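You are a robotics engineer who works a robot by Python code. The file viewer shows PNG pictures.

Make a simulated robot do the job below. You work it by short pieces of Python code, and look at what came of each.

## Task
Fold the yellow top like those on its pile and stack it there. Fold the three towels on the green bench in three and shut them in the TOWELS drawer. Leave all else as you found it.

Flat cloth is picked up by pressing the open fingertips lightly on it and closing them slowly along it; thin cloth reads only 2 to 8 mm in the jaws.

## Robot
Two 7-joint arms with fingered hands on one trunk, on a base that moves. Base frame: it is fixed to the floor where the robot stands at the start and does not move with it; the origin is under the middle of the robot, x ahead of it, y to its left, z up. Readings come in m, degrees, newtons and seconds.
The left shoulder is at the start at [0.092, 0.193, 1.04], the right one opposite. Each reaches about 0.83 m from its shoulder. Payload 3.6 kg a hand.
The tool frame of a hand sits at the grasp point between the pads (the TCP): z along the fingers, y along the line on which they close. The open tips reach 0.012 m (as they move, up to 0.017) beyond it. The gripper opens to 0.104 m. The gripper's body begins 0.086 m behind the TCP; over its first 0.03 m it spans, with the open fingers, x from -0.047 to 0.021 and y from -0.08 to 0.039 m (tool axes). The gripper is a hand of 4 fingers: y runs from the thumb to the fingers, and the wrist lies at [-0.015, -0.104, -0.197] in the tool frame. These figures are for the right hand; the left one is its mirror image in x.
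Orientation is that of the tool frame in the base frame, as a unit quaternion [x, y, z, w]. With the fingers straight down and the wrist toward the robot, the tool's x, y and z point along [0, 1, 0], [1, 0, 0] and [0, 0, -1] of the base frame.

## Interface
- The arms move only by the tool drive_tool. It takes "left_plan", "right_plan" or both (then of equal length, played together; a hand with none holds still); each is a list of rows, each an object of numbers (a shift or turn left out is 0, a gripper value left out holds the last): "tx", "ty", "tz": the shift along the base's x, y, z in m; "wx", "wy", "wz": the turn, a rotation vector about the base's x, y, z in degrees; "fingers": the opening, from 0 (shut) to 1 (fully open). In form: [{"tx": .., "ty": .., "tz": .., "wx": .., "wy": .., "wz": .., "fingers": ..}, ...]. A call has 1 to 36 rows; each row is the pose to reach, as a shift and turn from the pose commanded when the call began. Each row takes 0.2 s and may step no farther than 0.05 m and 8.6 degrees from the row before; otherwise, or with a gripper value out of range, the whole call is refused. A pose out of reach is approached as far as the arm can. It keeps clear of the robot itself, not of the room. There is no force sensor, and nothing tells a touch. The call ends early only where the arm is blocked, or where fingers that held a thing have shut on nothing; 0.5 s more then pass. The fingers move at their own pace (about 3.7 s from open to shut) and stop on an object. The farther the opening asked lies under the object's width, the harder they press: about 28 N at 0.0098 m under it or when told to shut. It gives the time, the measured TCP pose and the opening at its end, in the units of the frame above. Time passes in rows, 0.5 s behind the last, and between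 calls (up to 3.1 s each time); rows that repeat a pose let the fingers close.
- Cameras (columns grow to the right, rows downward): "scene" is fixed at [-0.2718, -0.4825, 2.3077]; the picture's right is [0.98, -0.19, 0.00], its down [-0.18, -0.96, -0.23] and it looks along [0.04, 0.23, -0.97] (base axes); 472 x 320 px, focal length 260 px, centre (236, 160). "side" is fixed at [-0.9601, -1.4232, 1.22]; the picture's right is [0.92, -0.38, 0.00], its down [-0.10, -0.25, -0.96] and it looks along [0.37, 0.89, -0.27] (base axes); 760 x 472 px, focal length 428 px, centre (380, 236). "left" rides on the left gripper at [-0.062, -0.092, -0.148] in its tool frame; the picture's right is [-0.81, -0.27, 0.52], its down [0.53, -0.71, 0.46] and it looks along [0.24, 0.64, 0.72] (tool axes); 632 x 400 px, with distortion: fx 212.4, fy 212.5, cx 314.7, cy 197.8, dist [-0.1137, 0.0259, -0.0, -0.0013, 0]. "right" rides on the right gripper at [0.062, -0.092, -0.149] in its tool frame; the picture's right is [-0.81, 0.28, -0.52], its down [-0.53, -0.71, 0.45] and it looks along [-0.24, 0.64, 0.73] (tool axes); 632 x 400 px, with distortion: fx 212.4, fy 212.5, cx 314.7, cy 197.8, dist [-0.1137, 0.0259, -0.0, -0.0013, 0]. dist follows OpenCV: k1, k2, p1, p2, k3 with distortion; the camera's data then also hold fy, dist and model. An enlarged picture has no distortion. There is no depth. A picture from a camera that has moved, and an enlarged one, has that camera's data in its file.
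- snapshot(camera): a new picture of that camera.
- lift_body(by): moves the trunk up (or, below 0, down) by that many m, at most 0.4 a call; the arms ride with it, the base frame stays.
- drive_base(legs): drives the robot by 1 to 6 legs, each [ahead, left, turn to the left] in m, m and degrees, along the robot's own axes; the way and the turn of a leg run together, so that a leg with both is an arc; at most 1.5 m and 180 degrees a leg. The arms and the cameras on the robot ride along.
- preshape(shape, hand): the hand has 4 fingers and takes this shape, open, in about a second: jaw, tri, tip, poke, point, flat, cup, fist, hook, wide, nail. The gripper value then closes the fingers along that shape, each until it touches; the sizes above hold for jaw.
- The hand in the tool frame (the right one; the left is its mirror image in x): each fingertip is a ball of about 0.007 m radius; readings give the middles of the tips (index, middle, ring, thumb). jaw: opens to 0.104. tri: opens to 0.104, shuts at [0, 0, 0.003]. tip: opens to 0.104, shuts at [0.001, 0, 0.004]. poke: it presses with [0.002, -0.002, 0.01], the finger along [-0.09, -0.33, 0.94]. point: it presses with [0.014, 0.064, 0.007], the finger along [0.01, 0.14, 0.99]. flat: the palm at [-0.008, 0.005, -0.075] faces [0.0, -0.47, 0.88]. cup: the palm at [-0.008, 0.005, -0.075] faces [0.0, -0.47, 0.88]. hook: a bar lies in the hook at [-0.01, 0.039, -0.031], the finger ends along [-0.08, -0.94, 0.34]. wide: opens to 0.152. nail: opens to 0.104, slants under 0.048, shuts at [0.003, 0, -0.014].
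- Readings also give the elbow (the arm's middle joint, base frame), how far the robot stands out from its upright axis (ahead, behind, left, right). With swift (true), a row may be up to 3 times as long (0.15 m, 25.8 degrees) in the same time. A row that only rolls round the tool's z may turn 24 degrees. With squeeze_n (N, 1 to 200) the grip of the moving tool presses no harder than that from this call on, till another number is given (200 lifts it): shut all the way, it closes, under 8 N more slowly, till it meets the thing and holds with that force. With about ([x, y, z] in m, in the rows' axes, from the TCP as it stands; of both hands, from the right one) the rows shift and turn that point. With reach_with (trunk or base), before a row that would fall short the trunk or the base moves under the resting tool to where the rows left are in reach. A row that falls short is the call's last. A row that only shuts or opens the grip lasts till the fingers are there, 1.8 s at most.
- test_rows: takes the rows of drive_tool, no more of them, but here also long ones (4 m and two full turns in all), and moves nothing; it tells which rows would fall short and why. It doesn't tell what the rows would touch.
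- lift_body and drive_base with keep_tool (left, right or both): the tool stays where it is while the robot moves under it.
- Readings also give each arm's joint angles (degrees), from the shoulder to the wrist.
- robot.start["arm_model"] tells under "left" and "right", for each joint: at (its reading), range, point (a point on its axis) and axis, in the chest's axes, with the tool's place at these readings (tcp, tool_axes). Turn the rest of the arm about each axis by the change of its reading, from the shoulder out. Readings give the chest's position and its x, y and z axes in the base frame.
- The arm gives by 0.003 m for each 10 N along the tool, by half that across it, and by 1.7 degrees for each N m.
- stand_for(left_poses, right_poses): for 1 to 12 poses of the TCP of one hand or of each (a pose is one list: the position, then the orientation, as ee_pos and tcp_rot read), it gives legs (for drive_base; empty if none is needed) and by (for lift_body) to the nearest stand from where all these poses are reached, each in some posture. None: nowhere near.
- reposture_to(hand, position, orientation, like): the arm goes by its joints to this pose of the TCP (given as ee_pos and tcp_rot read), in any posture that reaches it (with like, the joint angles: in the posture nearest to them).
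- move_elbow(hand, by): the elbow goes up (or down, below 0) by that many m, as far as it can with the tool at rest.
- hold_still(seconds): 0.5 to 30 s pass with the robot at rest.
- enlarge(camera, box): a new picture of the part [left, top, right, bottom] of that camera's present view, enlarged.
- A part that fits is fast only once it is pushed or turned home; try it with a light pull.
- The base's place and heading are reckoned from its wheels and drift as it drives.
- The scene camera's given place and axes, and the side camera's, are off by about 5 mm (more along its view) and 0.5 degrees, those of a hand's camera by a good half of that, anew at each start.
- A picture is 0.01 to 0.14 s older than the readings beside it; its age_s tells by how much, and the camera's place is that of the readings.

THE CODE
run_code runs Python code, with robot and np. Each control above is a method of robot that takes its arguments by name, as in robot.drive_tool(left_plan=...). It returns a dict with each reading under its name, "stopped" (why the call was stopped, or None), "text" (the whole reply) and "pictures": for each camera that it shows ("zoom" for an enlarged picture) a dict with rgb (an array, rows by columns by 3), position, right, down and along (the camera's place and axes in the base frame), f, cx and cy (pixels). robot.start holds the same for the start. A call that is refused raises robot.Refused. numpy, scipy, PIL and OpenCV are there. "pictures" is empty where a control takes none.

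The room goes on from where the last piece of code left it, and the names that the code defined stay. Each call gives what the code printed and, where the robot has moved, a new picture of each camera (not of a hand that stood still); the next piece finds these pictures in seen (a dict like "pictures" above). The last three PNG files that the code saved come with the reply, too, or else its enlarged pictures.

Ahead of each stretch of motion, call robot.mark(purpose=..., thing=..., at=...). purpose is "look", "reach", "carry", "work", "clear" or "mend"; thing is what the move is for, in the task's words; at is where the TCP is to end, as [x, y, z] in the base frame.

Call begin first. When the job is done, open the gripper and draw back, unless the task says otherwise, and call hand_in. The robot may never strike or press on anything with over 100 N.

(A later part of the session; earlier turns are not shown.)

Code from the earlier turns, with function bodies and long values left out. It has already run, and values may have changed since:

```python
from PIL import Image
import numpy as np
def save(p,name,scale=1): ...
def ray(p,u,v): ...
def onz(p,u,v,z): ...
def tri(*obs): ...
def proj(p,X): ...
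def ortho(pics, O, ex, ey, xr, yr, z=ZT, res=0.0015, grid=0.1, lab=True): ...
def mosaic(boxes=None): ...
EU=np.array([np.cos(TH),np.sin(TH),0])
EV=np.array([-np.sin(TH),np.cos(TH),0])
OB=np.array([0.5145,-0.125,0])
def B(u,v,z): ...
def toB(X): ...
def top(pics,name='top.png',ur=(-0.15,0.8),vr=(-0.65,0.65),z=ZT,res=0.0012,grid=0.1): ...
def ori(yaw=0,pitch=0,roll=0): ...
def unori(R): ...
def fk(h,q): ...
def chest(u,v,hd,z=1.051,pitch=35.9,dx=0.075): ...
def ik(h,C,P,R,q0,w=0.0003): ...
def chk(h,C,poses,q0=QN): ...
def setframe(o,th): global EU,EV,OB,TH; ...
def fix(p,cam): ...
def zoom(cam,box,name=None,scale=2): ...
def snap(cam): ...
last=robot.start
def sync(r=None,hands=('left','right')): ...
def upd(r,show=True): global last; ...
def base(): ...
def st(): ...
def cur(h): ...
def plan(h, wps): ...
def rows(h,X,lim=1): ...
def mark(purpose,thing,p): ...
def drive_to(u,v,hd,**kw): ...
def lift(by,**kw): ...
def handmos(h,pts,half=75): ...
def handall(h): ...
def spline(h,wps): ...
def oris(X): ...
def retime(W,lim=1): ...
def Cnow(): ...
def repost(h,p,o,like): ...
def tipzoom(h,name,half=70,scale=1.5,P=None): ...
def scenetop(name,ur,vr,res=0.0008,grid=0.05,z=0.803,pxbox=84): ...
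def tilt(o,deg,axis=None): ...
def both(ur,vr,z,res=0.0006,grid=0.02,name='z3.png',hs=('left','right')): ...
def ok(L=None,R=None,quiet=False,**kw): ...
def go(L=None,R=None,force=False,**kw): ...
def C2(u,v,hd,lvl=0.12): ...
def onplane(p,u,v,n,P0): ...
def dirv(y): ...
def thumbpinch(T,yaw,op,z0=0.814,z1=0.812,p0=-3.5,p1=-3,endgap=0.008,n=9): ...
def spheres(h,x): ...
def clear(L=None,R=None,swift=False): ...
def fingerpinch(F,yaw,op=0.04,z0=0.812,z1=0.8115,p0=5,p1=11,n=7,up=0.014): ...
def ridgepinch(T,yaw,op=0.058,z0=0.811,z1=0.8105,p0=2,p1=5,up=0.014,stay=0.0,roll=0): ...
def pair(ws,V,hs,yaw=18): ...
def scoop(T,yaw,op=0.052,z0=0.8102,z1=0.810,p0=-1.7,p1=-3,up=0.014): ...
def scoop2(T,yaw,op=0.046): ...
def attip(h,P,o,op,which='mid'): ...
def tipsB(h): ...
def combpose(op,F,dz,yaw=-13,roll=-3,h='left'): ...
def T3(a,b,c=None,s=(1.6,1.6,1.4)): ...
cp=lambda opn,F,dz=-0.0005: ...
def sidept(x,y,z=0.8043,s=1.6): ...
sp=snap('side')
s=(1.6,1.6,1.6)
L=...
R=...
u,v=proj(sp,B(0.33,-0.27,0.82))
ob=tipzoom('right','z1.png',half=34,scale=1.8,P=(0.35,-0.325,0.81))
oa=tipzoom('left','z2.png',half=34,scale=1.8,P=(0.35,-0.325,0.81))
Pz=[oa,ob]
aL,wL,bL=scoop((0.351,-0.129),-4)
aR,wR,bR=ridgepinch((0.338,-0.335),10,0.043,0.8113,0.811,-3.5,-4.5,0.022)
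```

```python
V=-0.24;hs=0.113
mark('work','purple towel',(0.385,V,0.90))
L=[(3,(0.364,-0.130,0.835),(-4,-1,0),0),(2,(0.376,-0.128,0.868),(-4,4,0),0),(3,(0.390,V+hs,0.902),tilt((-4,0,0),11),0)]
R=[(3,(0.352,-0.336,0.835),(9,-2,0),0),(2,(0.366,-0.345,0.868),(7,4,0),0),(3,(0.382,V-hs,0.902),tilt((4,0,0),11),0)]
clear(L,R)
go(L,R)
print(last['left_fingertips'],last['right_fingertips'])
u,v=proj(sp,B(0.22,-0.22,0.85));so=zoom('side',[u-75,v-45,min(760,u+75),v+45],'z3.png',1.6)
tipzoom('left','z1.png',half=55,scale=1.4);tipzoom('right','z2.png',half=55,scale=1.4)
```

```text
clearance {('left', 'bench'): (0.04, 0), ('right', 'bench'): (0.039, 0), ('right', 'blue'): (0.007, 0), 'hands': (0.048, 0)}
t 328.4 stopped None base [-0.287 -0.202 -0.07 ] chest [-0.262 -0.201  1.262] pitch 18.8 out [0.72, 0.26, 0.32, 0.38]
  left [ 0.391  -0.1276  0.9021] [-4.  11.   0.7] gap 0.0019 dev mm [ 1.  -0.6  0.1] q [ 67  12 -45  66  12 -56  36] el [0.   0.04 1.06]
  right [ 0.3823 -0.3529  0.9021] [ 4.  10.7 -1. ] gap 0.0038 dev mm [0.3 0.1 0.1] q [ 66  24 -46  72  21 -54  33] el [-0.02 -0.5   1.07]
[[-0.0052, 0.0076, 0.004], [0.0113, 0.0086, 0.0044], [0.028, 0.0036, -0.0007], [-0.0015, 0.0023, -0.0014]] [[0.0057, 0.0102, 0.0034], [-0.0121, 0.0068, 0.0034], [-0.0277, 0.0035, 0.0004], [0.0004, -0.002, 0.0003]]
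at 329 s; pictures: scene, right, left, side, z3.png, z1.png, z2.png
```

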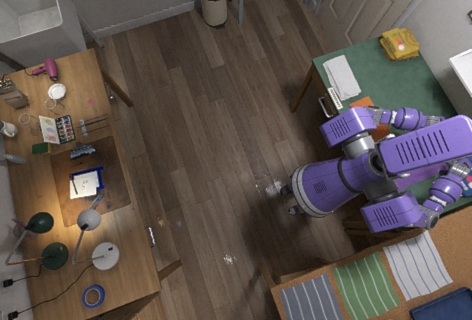

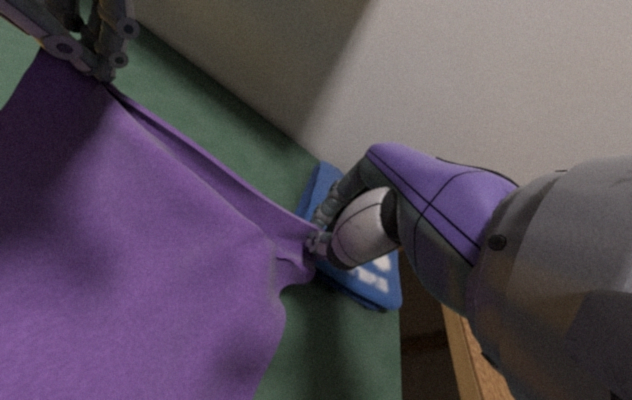

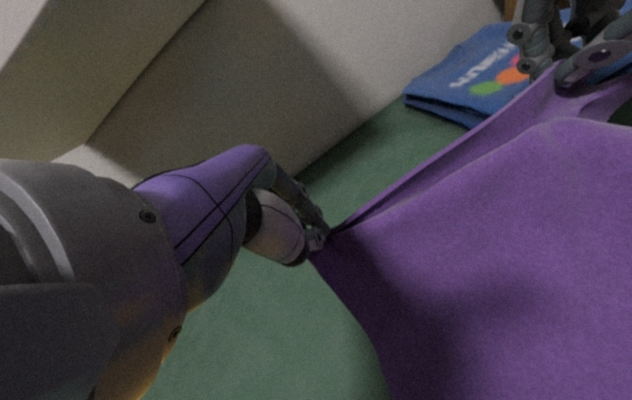

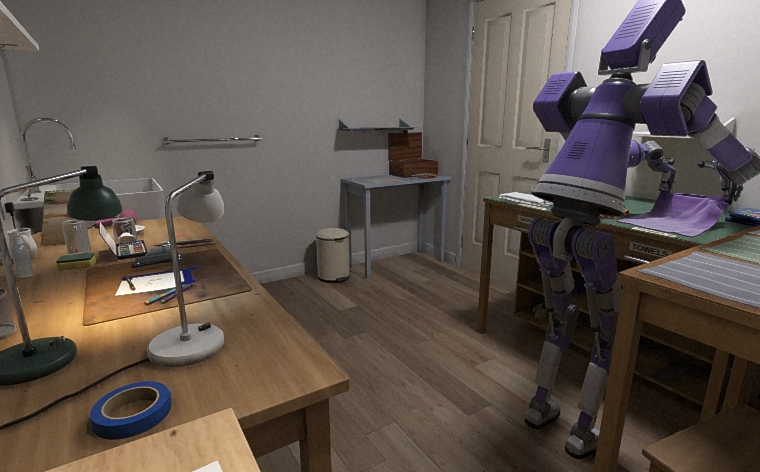

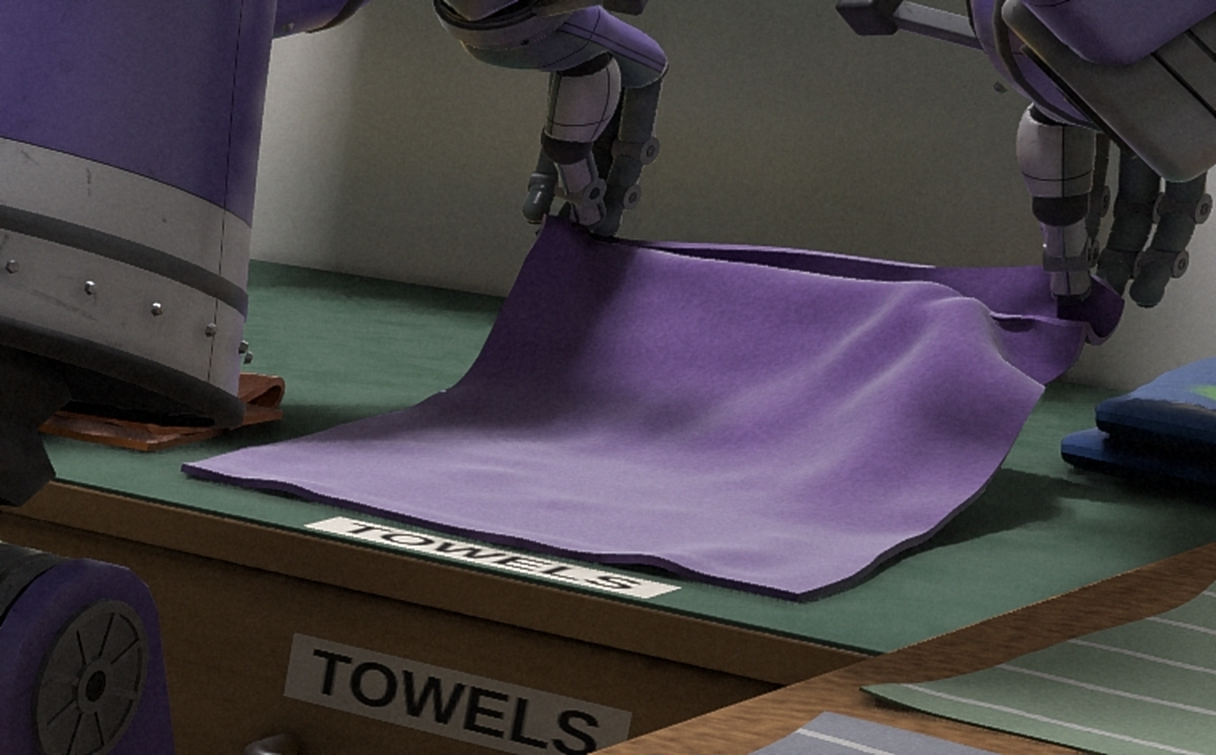

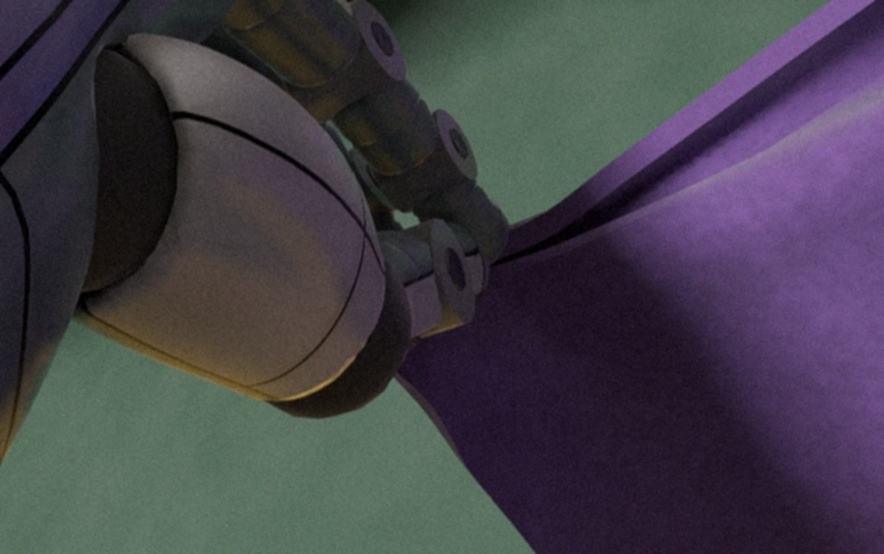

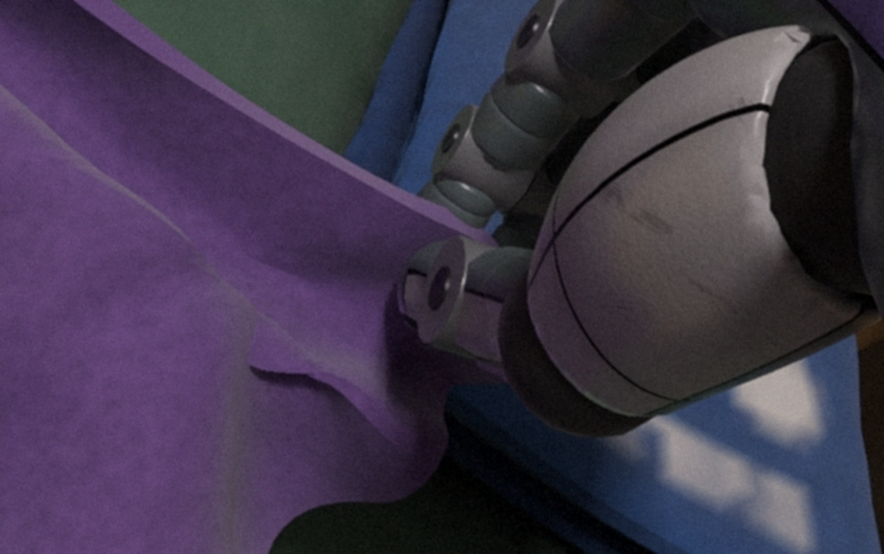

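```python
for n,(x,y),z in[('nearL',(183,465),0.8043),('nearR',(803,592),0.8043),('mid',(480,535),0.8043),('towFR',(680,589),0.8015),('towFL',(335,517),0.8015),('sideL',(440,395),0.806),('sideR',(925,535),0.806)]:
    print(n,sidept(x,y,z))
print(last['left_elbow'],toB(last['right_elbow']))
```

```text
nearL [ 0.0671 -0.0995  0.8043]
nearR [ 0.0666 -0.3777  0.8043]
mid [ 0.0491 -0.2512  0.8043]
towFR [ 0.0374 -0.342   0.8015]
towFL [ 0.0371 -0.1915  0.8015]
sideL [ 0.3386 -0.0868  0.806 ]
sideR [ 0.2176 -0.3645  0.806 ]
[0.509, -0.087, 1.064] [-0.016  -0.5014  1.069 ]
at 329 s; pictures: none, as the robot has not moved
```

```python
V=-0.239;hs=0.110
mark('work','purple towel',(0.265,V,0.83))
L,R=pair([(3,0.355,0.895,20),(3,0.294,0.864,33),(3,0.260,0.828,42)],V,hs,5)
R=[(w[0],(w[1][0]+d,w[1][1],w[1][2]))+w[2:] for w,d in zip(R,(-0.003,0.003,0.008))]
clear(L,R)
go(L,R)
print(last['left_fingertips'],last['right_fingertips'])
so=zoom('side',[u-75,v-45,min(760,u+75),v+45],'z3.png',1.6)
tipzoom('left','z1.png',half=75,scale=1.4);tipzoom('right','z2.png',half=75,scale=1.4)
```

```text
clearance {('left', 'bench'): (0.021, 8), ('right', 'bench'): (0.021, 8)}
t 331.3 stopped None base [-0.287 -0.202 -0.07 ] chest [-0.262 -0.201  1.261] pitch 18.9 out [0.58, 0.26, 0.34, 0.36]
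  left [ 0.2609 -0.1293  0.8277] [-6.8 41.7  4.6] gap 0.0005 dev mm [ 0.9 -0.3 -0.3] q [ 27  17 -40  90 -59 -35  79] el [-0.18  0.06  0.96]
  right [ 0.2688 -0.3487  0.8275] [ 6.7 41.5 -4.4] gap 0.0035 dev mm [ 0.8  0.3 -0.5] q [ 22  20 -27  91 -54 -24  73] el [-0.2  -0.49  0.96]
[[-0.0075, 0.0072, 0.0033], [0.0114, 0.0076, 0.0038], [0.0281, 0.0018, 0.0001], [-0.0006, 0.0028, -0.0015]] [[0.005, 0.0089, 0.0038], [-0.0121, 0.0068, 0.0034], [-0.0277, 0.0035, 0.0004], [0.0006, -0.0013, 0.0]]
at 331 s; pictures: scene, right, left, side, z3.png, z1.png, z2.png
```

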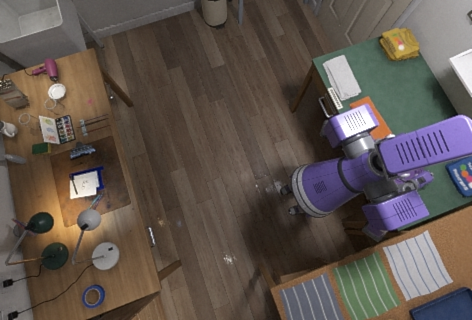

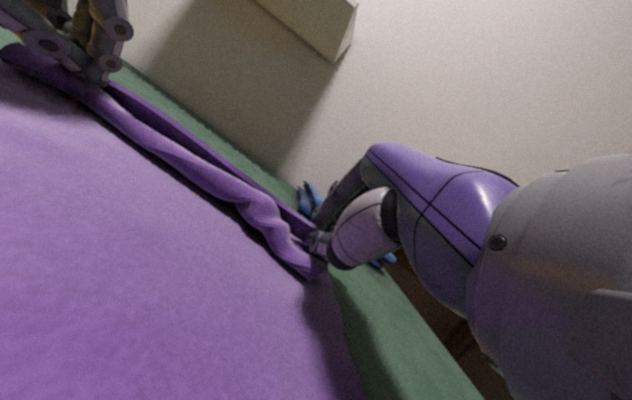

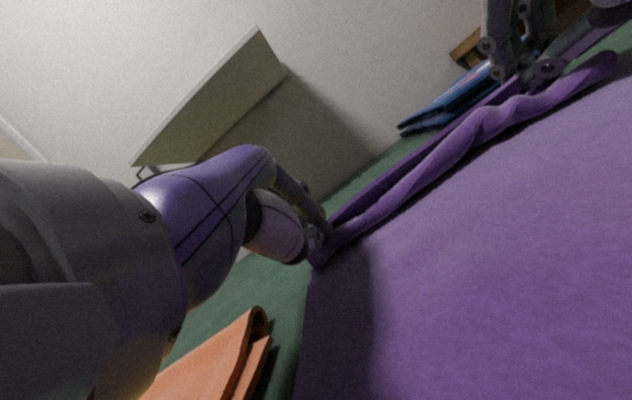

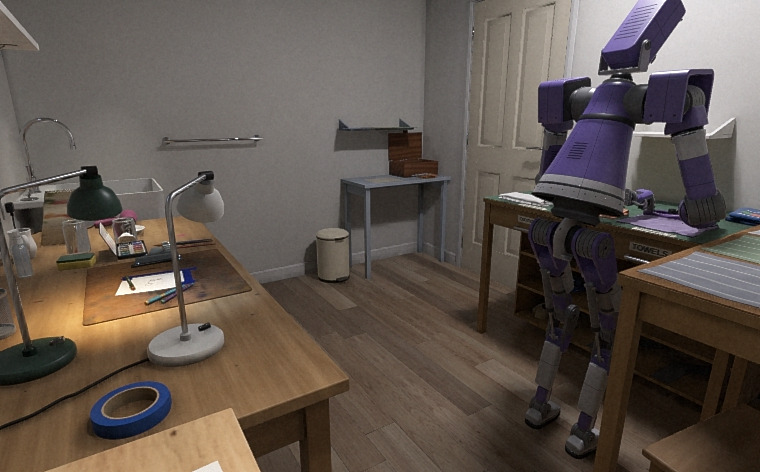

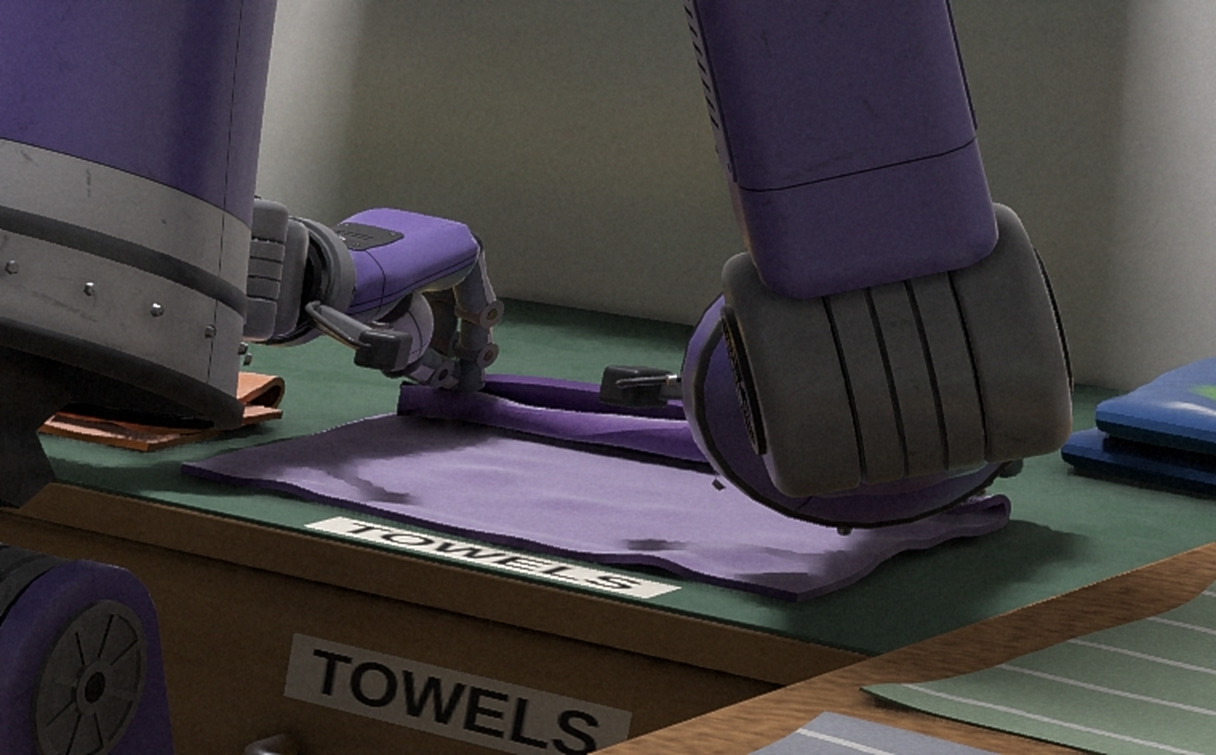

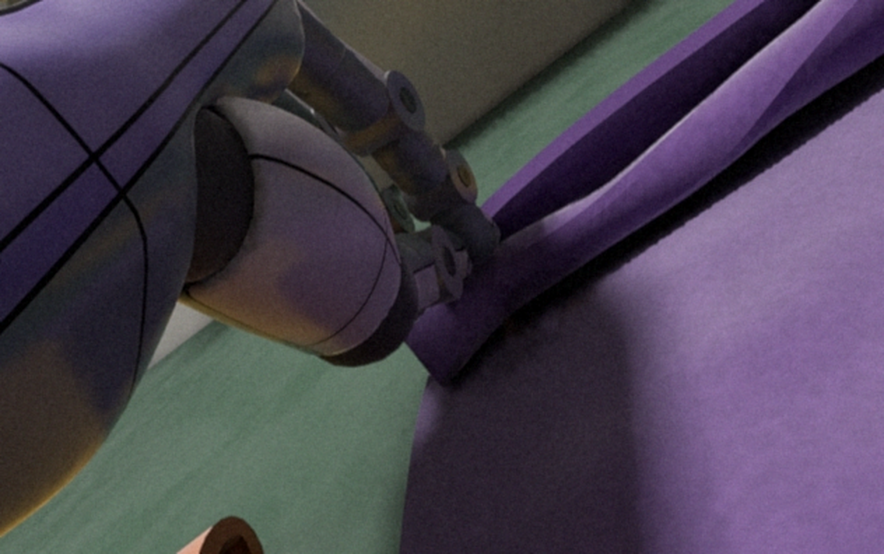

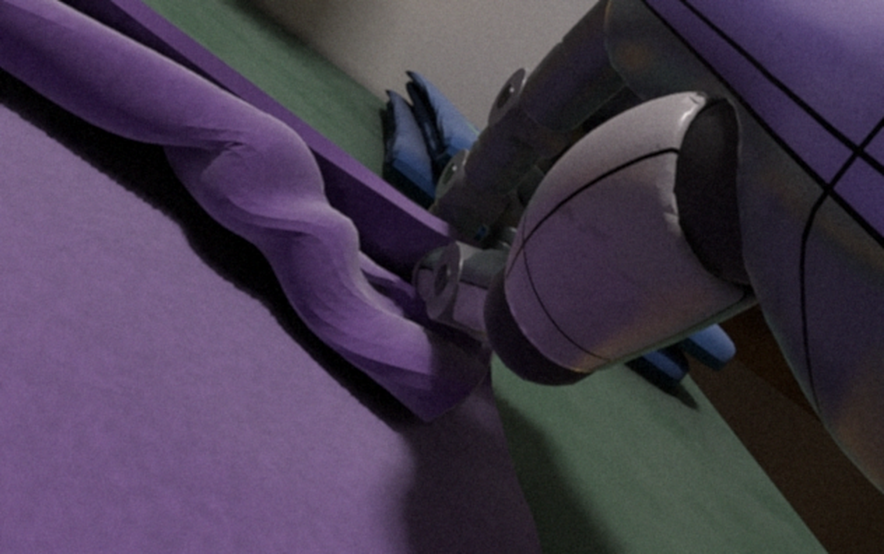

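```python
print('fold R',sidept(1010,512,0.811),'crease L',sidept(400,405,0.812))
L,R=pair([(4,0.226,0.830,42)],V,hs,5)
R=[(w[0],(w[1][0]+0.004,w[1][1],w[1][2]))+w[2:] for w in R]
go(L,R)
print(last['left_fingertips'],last['right_fingertips'])
so=zoom('side',[u-75,v-45,min(760,u+75),v+45],'z3.png',1.6)
tipzoom('left','z1.png',half=75,scale=1.4);tipzoom('right','z2.png',half=75,scale=1.4)
```

```text
fold R [ 0.2778 -0.3745  0.811 ] crease L [ 0.266 -0.102  0.812]
t 332.7 stopped None base [-0.287 -0.202 -0.07 ] chest [-0.262 -0.201  1.262] pitch 18.8 out [0.54, 0.26, 0.35, 0.37]
  left [ 0.2269 -0.1285  0.8299] [-6.8 41.7  4.6] gap 0.0005 dev mm [ 0.9  0.5 -0.1] q [ 22  20 -42  96 -60 -38  79] el [-0.2   0.08  0.96]
  right [ 0.2303 -0.3493  0.8295] [ 6.6 41.4 -4.3] gap 0.0035 dev mm [ 0.3 -0.3 -0.5] q [ 16  22 -27  98 -55 -26  74] el [-0.23 -0.5   0.96]
[[-0.0075, 0.0072, 0.0033], [0.0109, 0.0032, 0.0032], [0.0281, 0.0018, 0.0001], [0.0002, 0.0034, -0.0014]] [[0.005, 0.0089, 0.0038], [-0.0121, 0.0068, 0.0034], [-0.0277, 0.0035, 0.0004], [0.0006, -0.0013, 0.0]]
at 333 s; pictures: scene, right, left, side, z3.png, z1.png, z2.png
```

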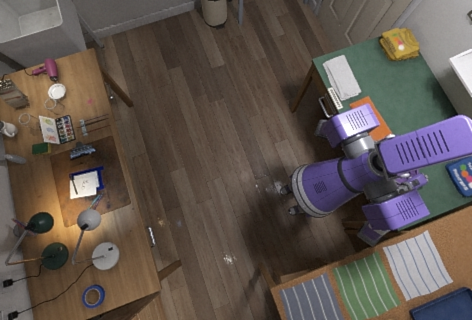

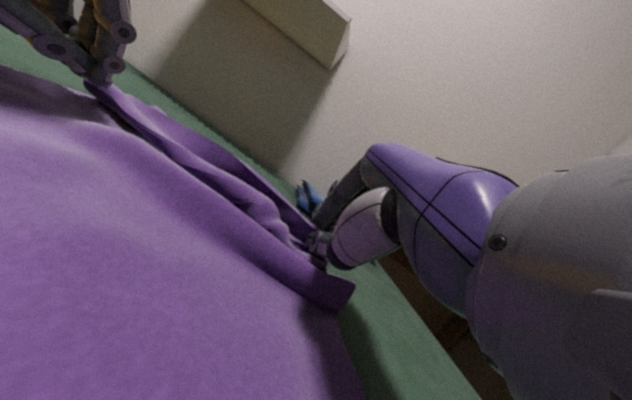

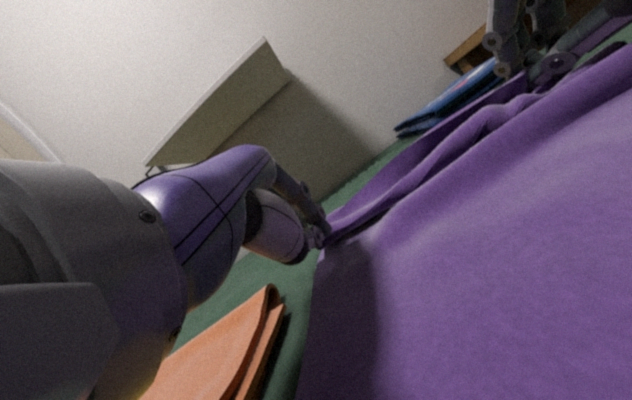

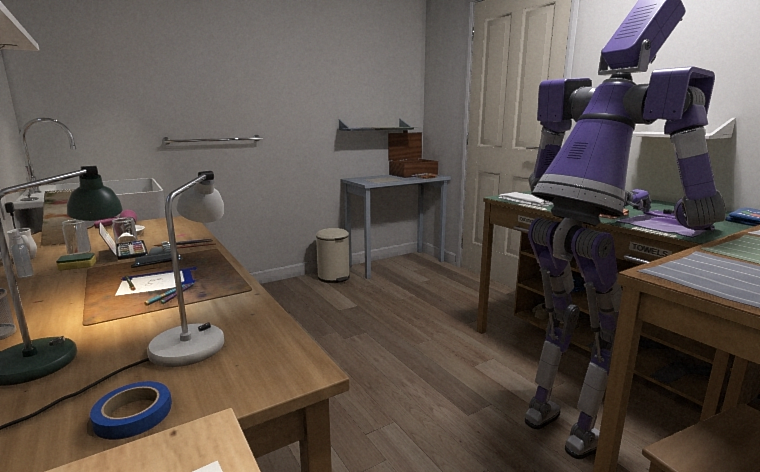

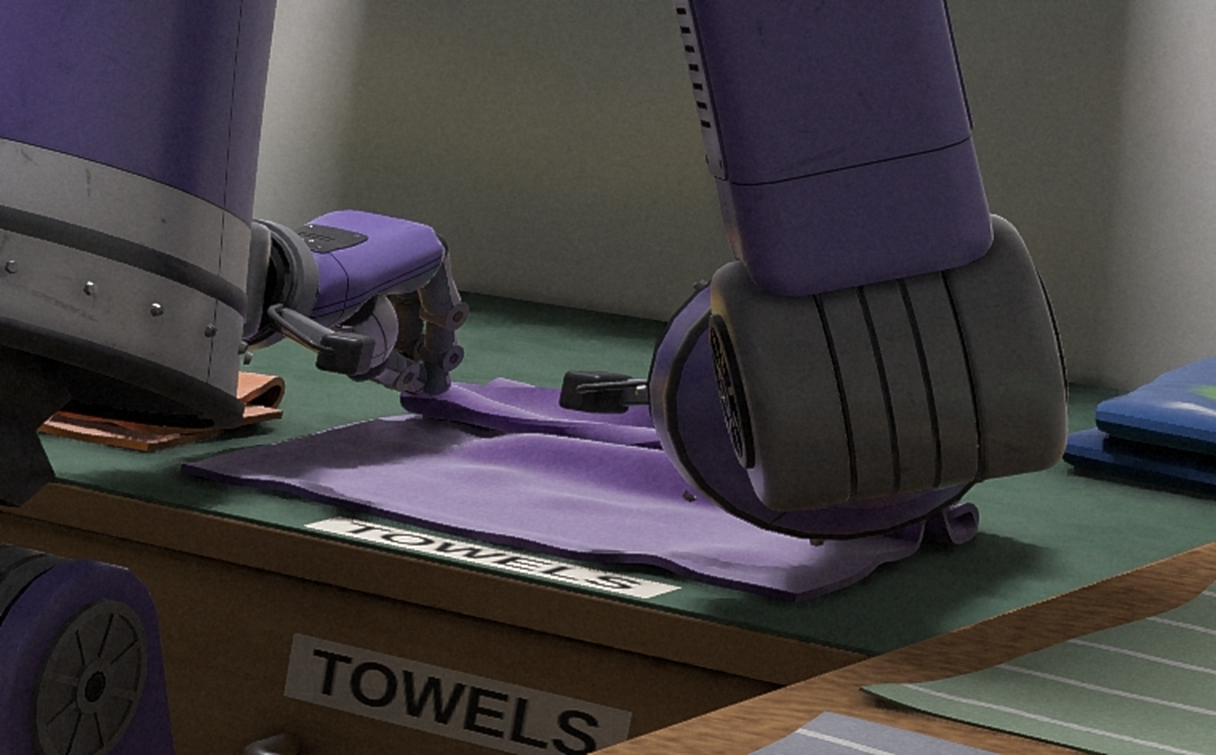

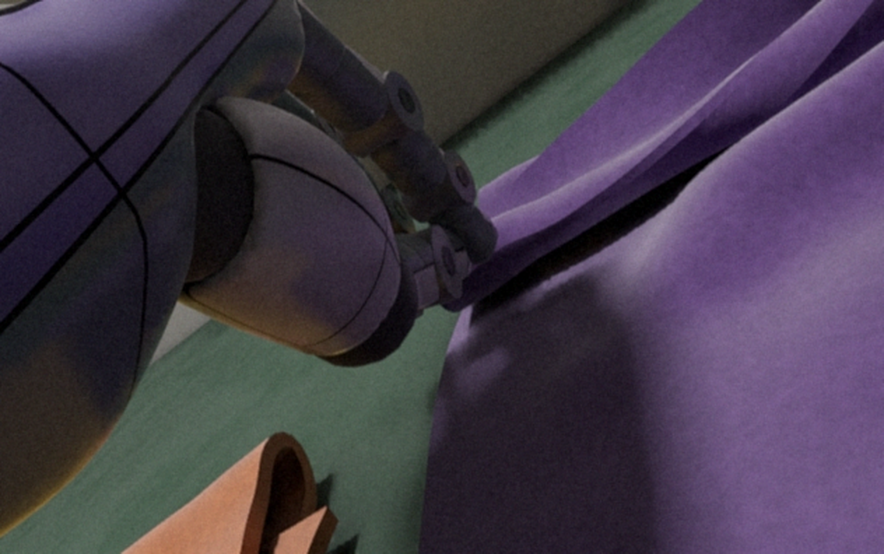

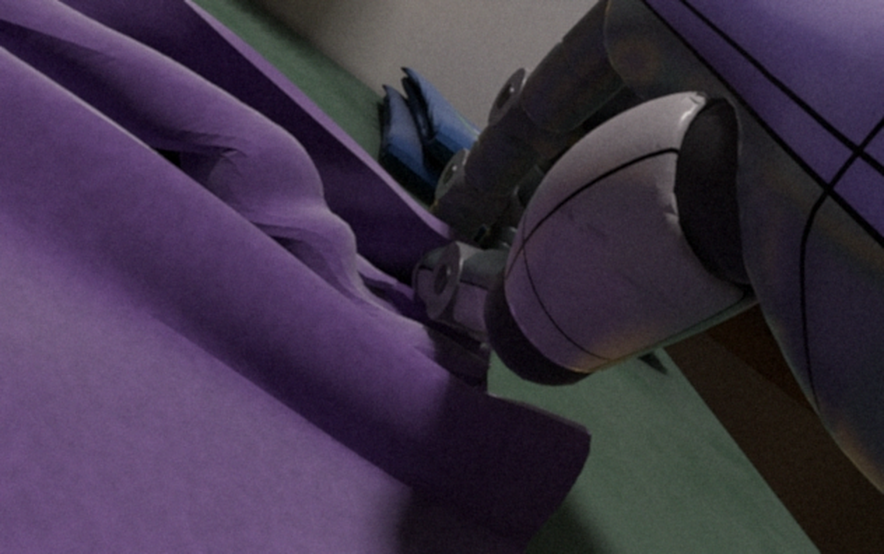

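```python
mark('mend','purple towel',(0.25,-0.125,0.885))
L=[(2,(0.215,-0.127,0.85),tilt((-5,0,0),32),0.008),(4,(0.235,-0.122,0.895),tilt((-6,0,0),6),0.03)]
go(L,None)
P=handall('left');Image.fromarray(ortho(P,OB,EU,EV,(0.12,0.44),(-0.42,-0.04),0.808,0.0004,0.02)[0]).save('z1.png')
oa=tipzoom('left','z2.png',half=70,scale=1.8,P=(0.27,-0.27,0.81))
so=zoom('side',[u-75,v-45,min(760,u+75),v+45],'z3.png',1.6)
```

```text
t 334.4 stopped None base [-0.287 -0.202 -0.07 ] chest [-0.262 -0.201  1.261] pitch 18.9 out [0.58, 0.26, 0.37, 0.37]
  left [ 0.2356 -0.1222  0.8945] [-6.   5.7  0.6] gap 0.0286 dev mm [ 0.6 -0.2 -0.5] q [ 46  23 -41 106   9 -77  39] el [-0.09  0.1   1.  ]
  right [ 0.2306 -0.3493  0.8292] [ 6.6 41.4 -4.3] gap 0.0035 dev mm [ 0.6 -0.3 -0.8] q [ 16  22 -27  98 -55 -26  74] el [-0.23 -0.5   0.96]
at 334 s; pictures: scene, left, side, z1.png, z2.png, z3.png
```

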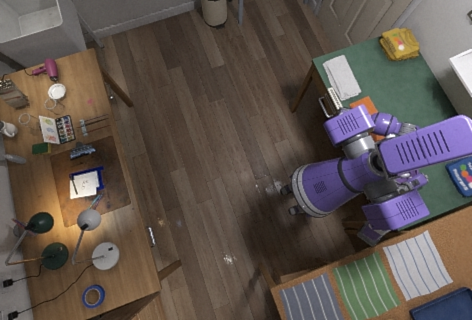

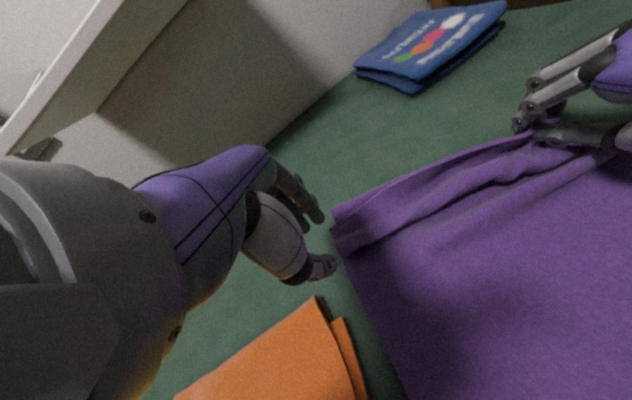

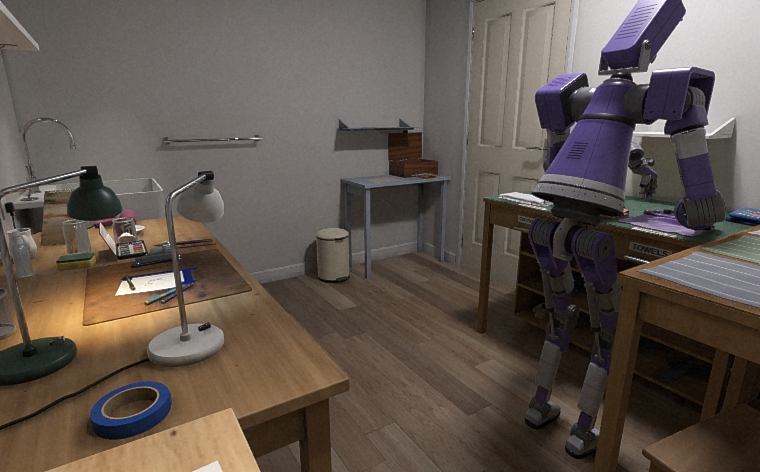

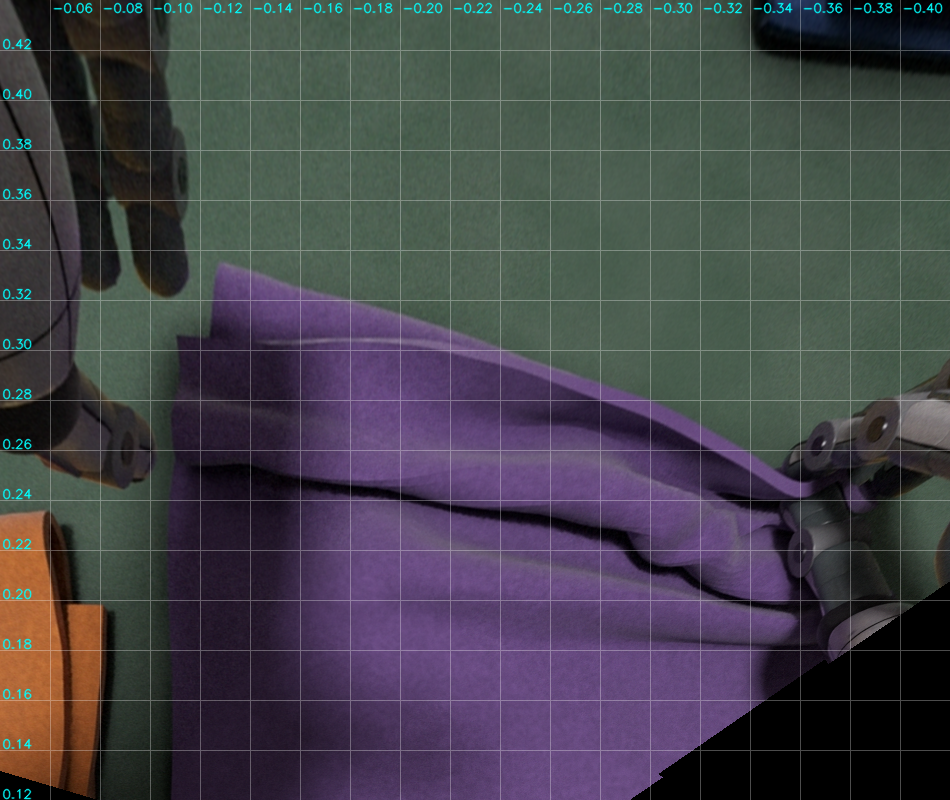

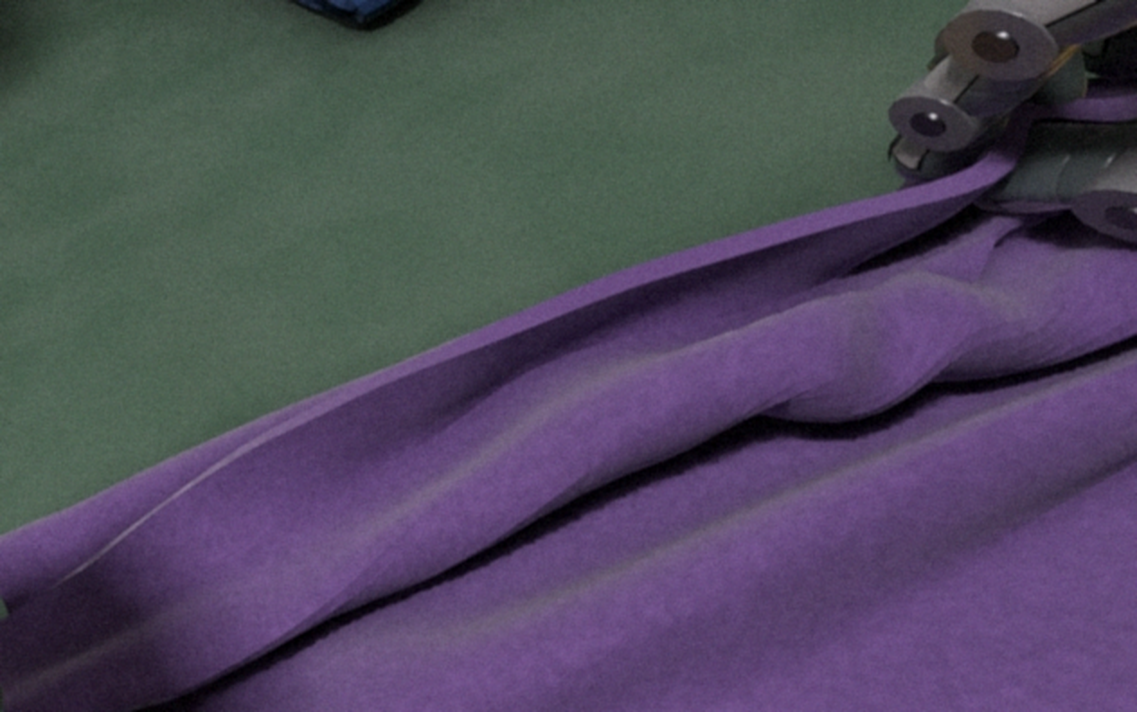

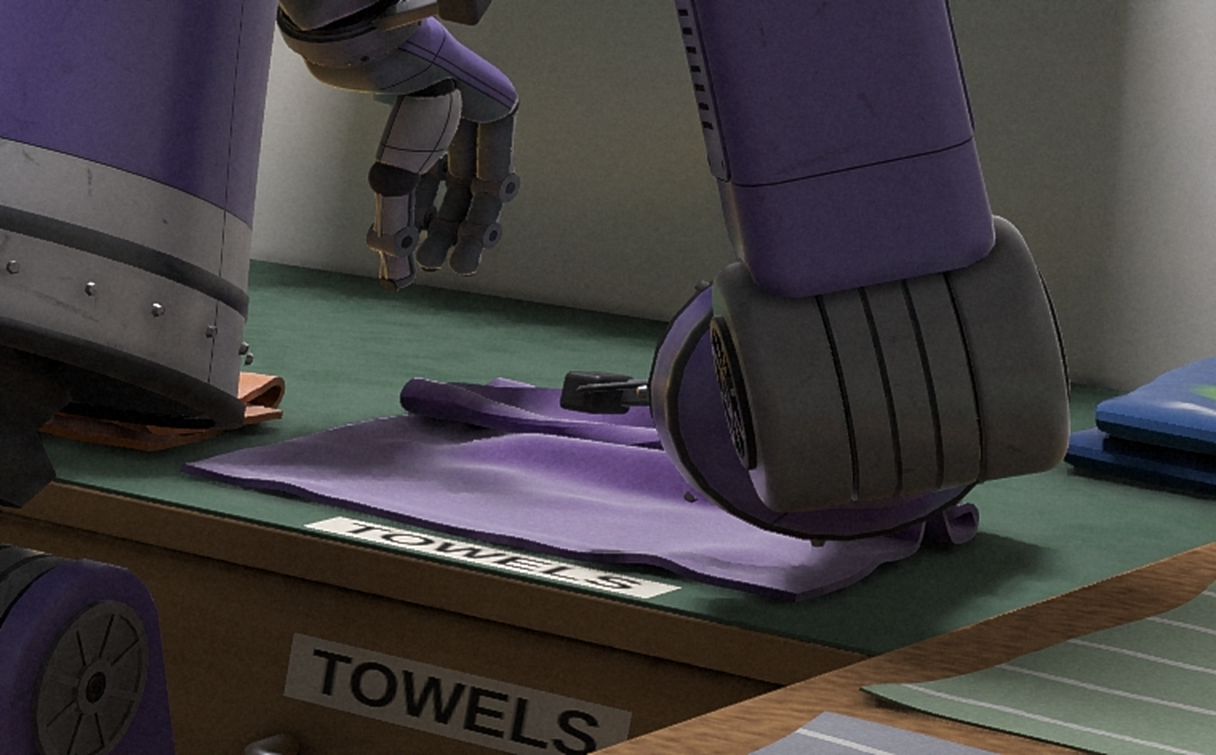

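```python
oa=tipzoom('left','z1.png',half=40,scale=1.6,P=(0.28,-0.135,0.815))
ob=zoom('right',[20,20,210,140],'z2.png',1.6)
u2,v2=proj(sp,B(0.28,-0.14,0.815));so=zoom('side',[u2-30,v2-19,u2+30,v2+19],'z3.png',1.4)
```

```text
at 334 s; pictures: z1.png, z2.png, z3.png
```

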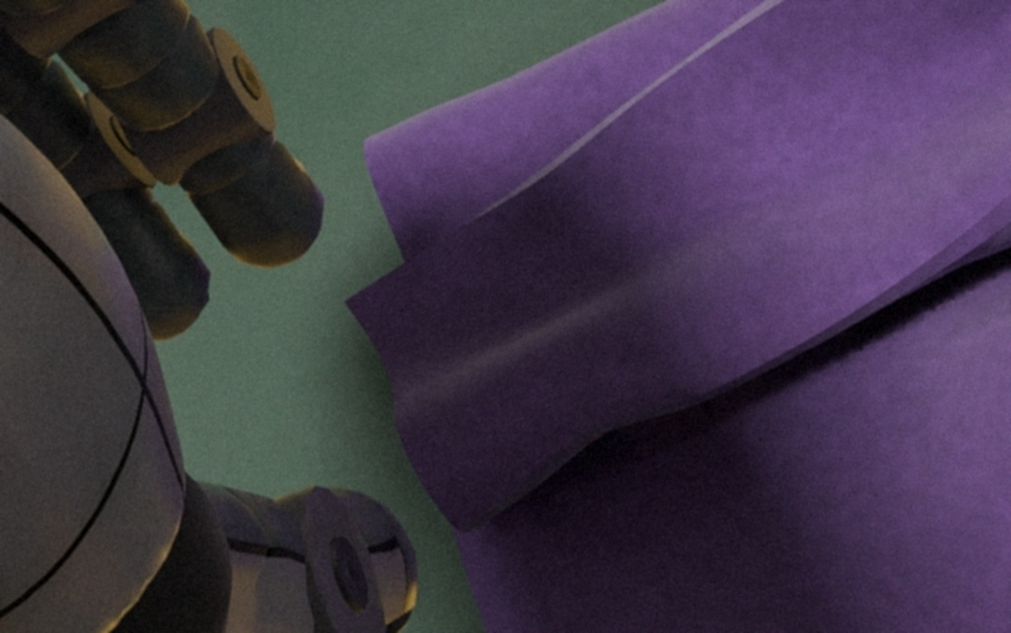

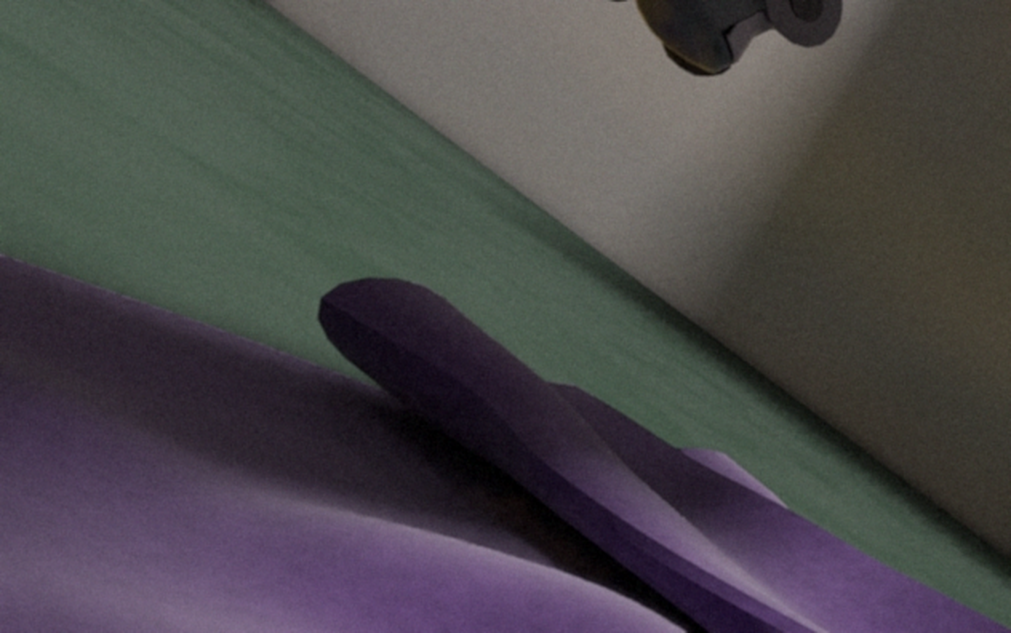

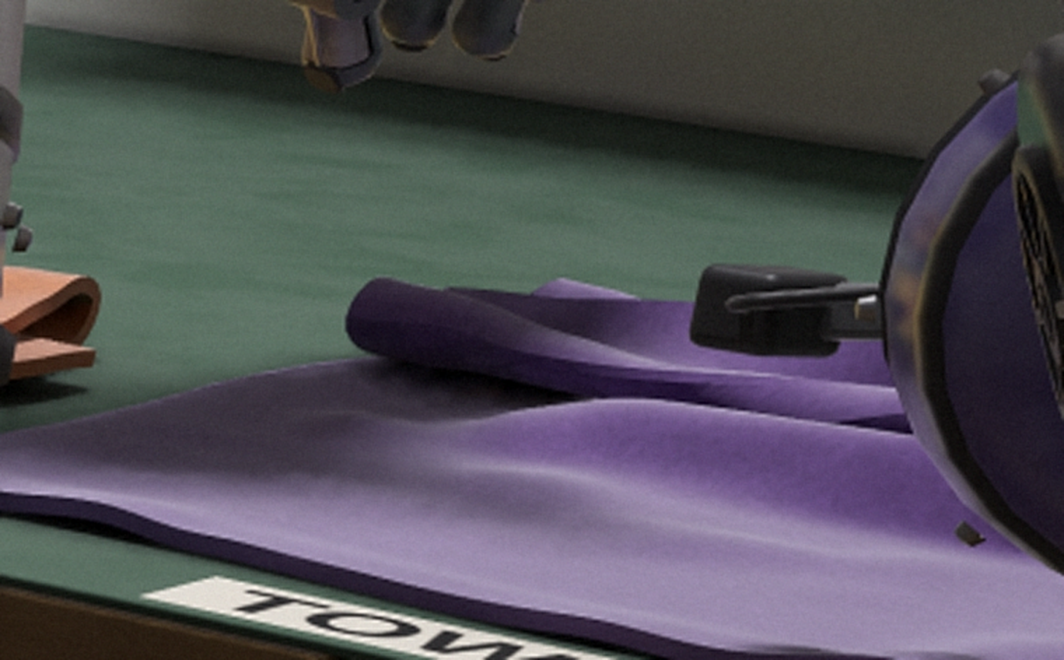

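```python
s=(1.6,1.6,1.4)
print('corner');T3((347,301),(548,383),(447,288),s)
print('loop front');T3((462,528),(320,312),(347,320),s)
print('loop top');T3((405,450),(385,280),(385,280),s)
print('main fold');T3((366,142),(715,452),(560,280),s)
```

```text
corner
hands [ 0.2958 -0.1125  0.8185] [0.0018, 0.0018] all [ 0.2949 -0.1111  0.8194] [0.0033, 0.0015, 0.0035]
loop front
hands [ 0.2508 -0.1132  0.8158] [0.0003, 0.0003] all [ 0.2503 -0.111   0.8163] [0.0025, 0.0018, 0.0042]
loop top
hands [ 0.2602 -0.1122  0.8251] [0.0019, 0.0019] all [ 0.2597 -0.1114  0.8259] [0.0027, 0.0017, 0.0021]
main fold
hands [ 0.3191 -0.1301  0.8229] [0.0016, 0.0016] all [ 0.3182 -0.1278  0.8229] [0.0039, 0.0012, 0.0048]
at 334 s; pictures: none, as the robot has not moved
```

```python
mark('mend','purple towel',(0.256,-0.133,0.818))
L=[(3,(0.263,-0.133,0.846),(-5,9,0),0.033),(3,(0.264,-0.133,0.8205),(-5,9,0),0.033),(4,(0.256,-0.133,0.819),(-5,6,0),0.013),(3,(0.252,-0.133,0.8178),(-5,3,0),0),(1,)]
clear(L,[(14,)])
go(L,None,squeeze_n=20)
print(last['left_fingertips'])
oa=tipzoom('left','z1.png',half=55,scale=1.4)
ob=zoom('right',[20,20,210,140],'z2.png',1.4)
so=zoom('side',[u2-30,v2-19,u2+30,v2+19],'z3.png',1.3)
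```

```text
clearance {('left', 'bench'): (0.046, 13), ('right', 'bench'): (0.023, 13)}
t 337.4 stopped None base [-0.287 -0.202 -0.07 ] chest [-0.262 -0.201  1.261] pitch 18.9 out [0.59, 0.26, 0.35, 0.37]
  left [ 0.2536 -0.1325  0.8192] [-5.3  3.1  0. ] gap 0.0119 dev mm [1.6 0.5 1.4] q [ 45  18 -43  90   7 -66  39] el [-0.09  0.07  0.99]
  right [ 0.2302 -0.3491  0.8295] [ 6.6 41.4 -4.3] gap 0.0035 dev mm [ 0.2 -0.1 -0.5] q [ 16  22 -27  98 -55 -26  74] el [-0.23 -0.5   0.96]
[[-0.0067, 0.0109, 0.0031], [0.0113, 0.0133, 0.0029], [0.0279, 0.0087, -0.0008], [-0.0019, -0.0053, 0.0006]]
at 337 s; pictures: scene, left, side, z1.png, z2.png, z3.png
```

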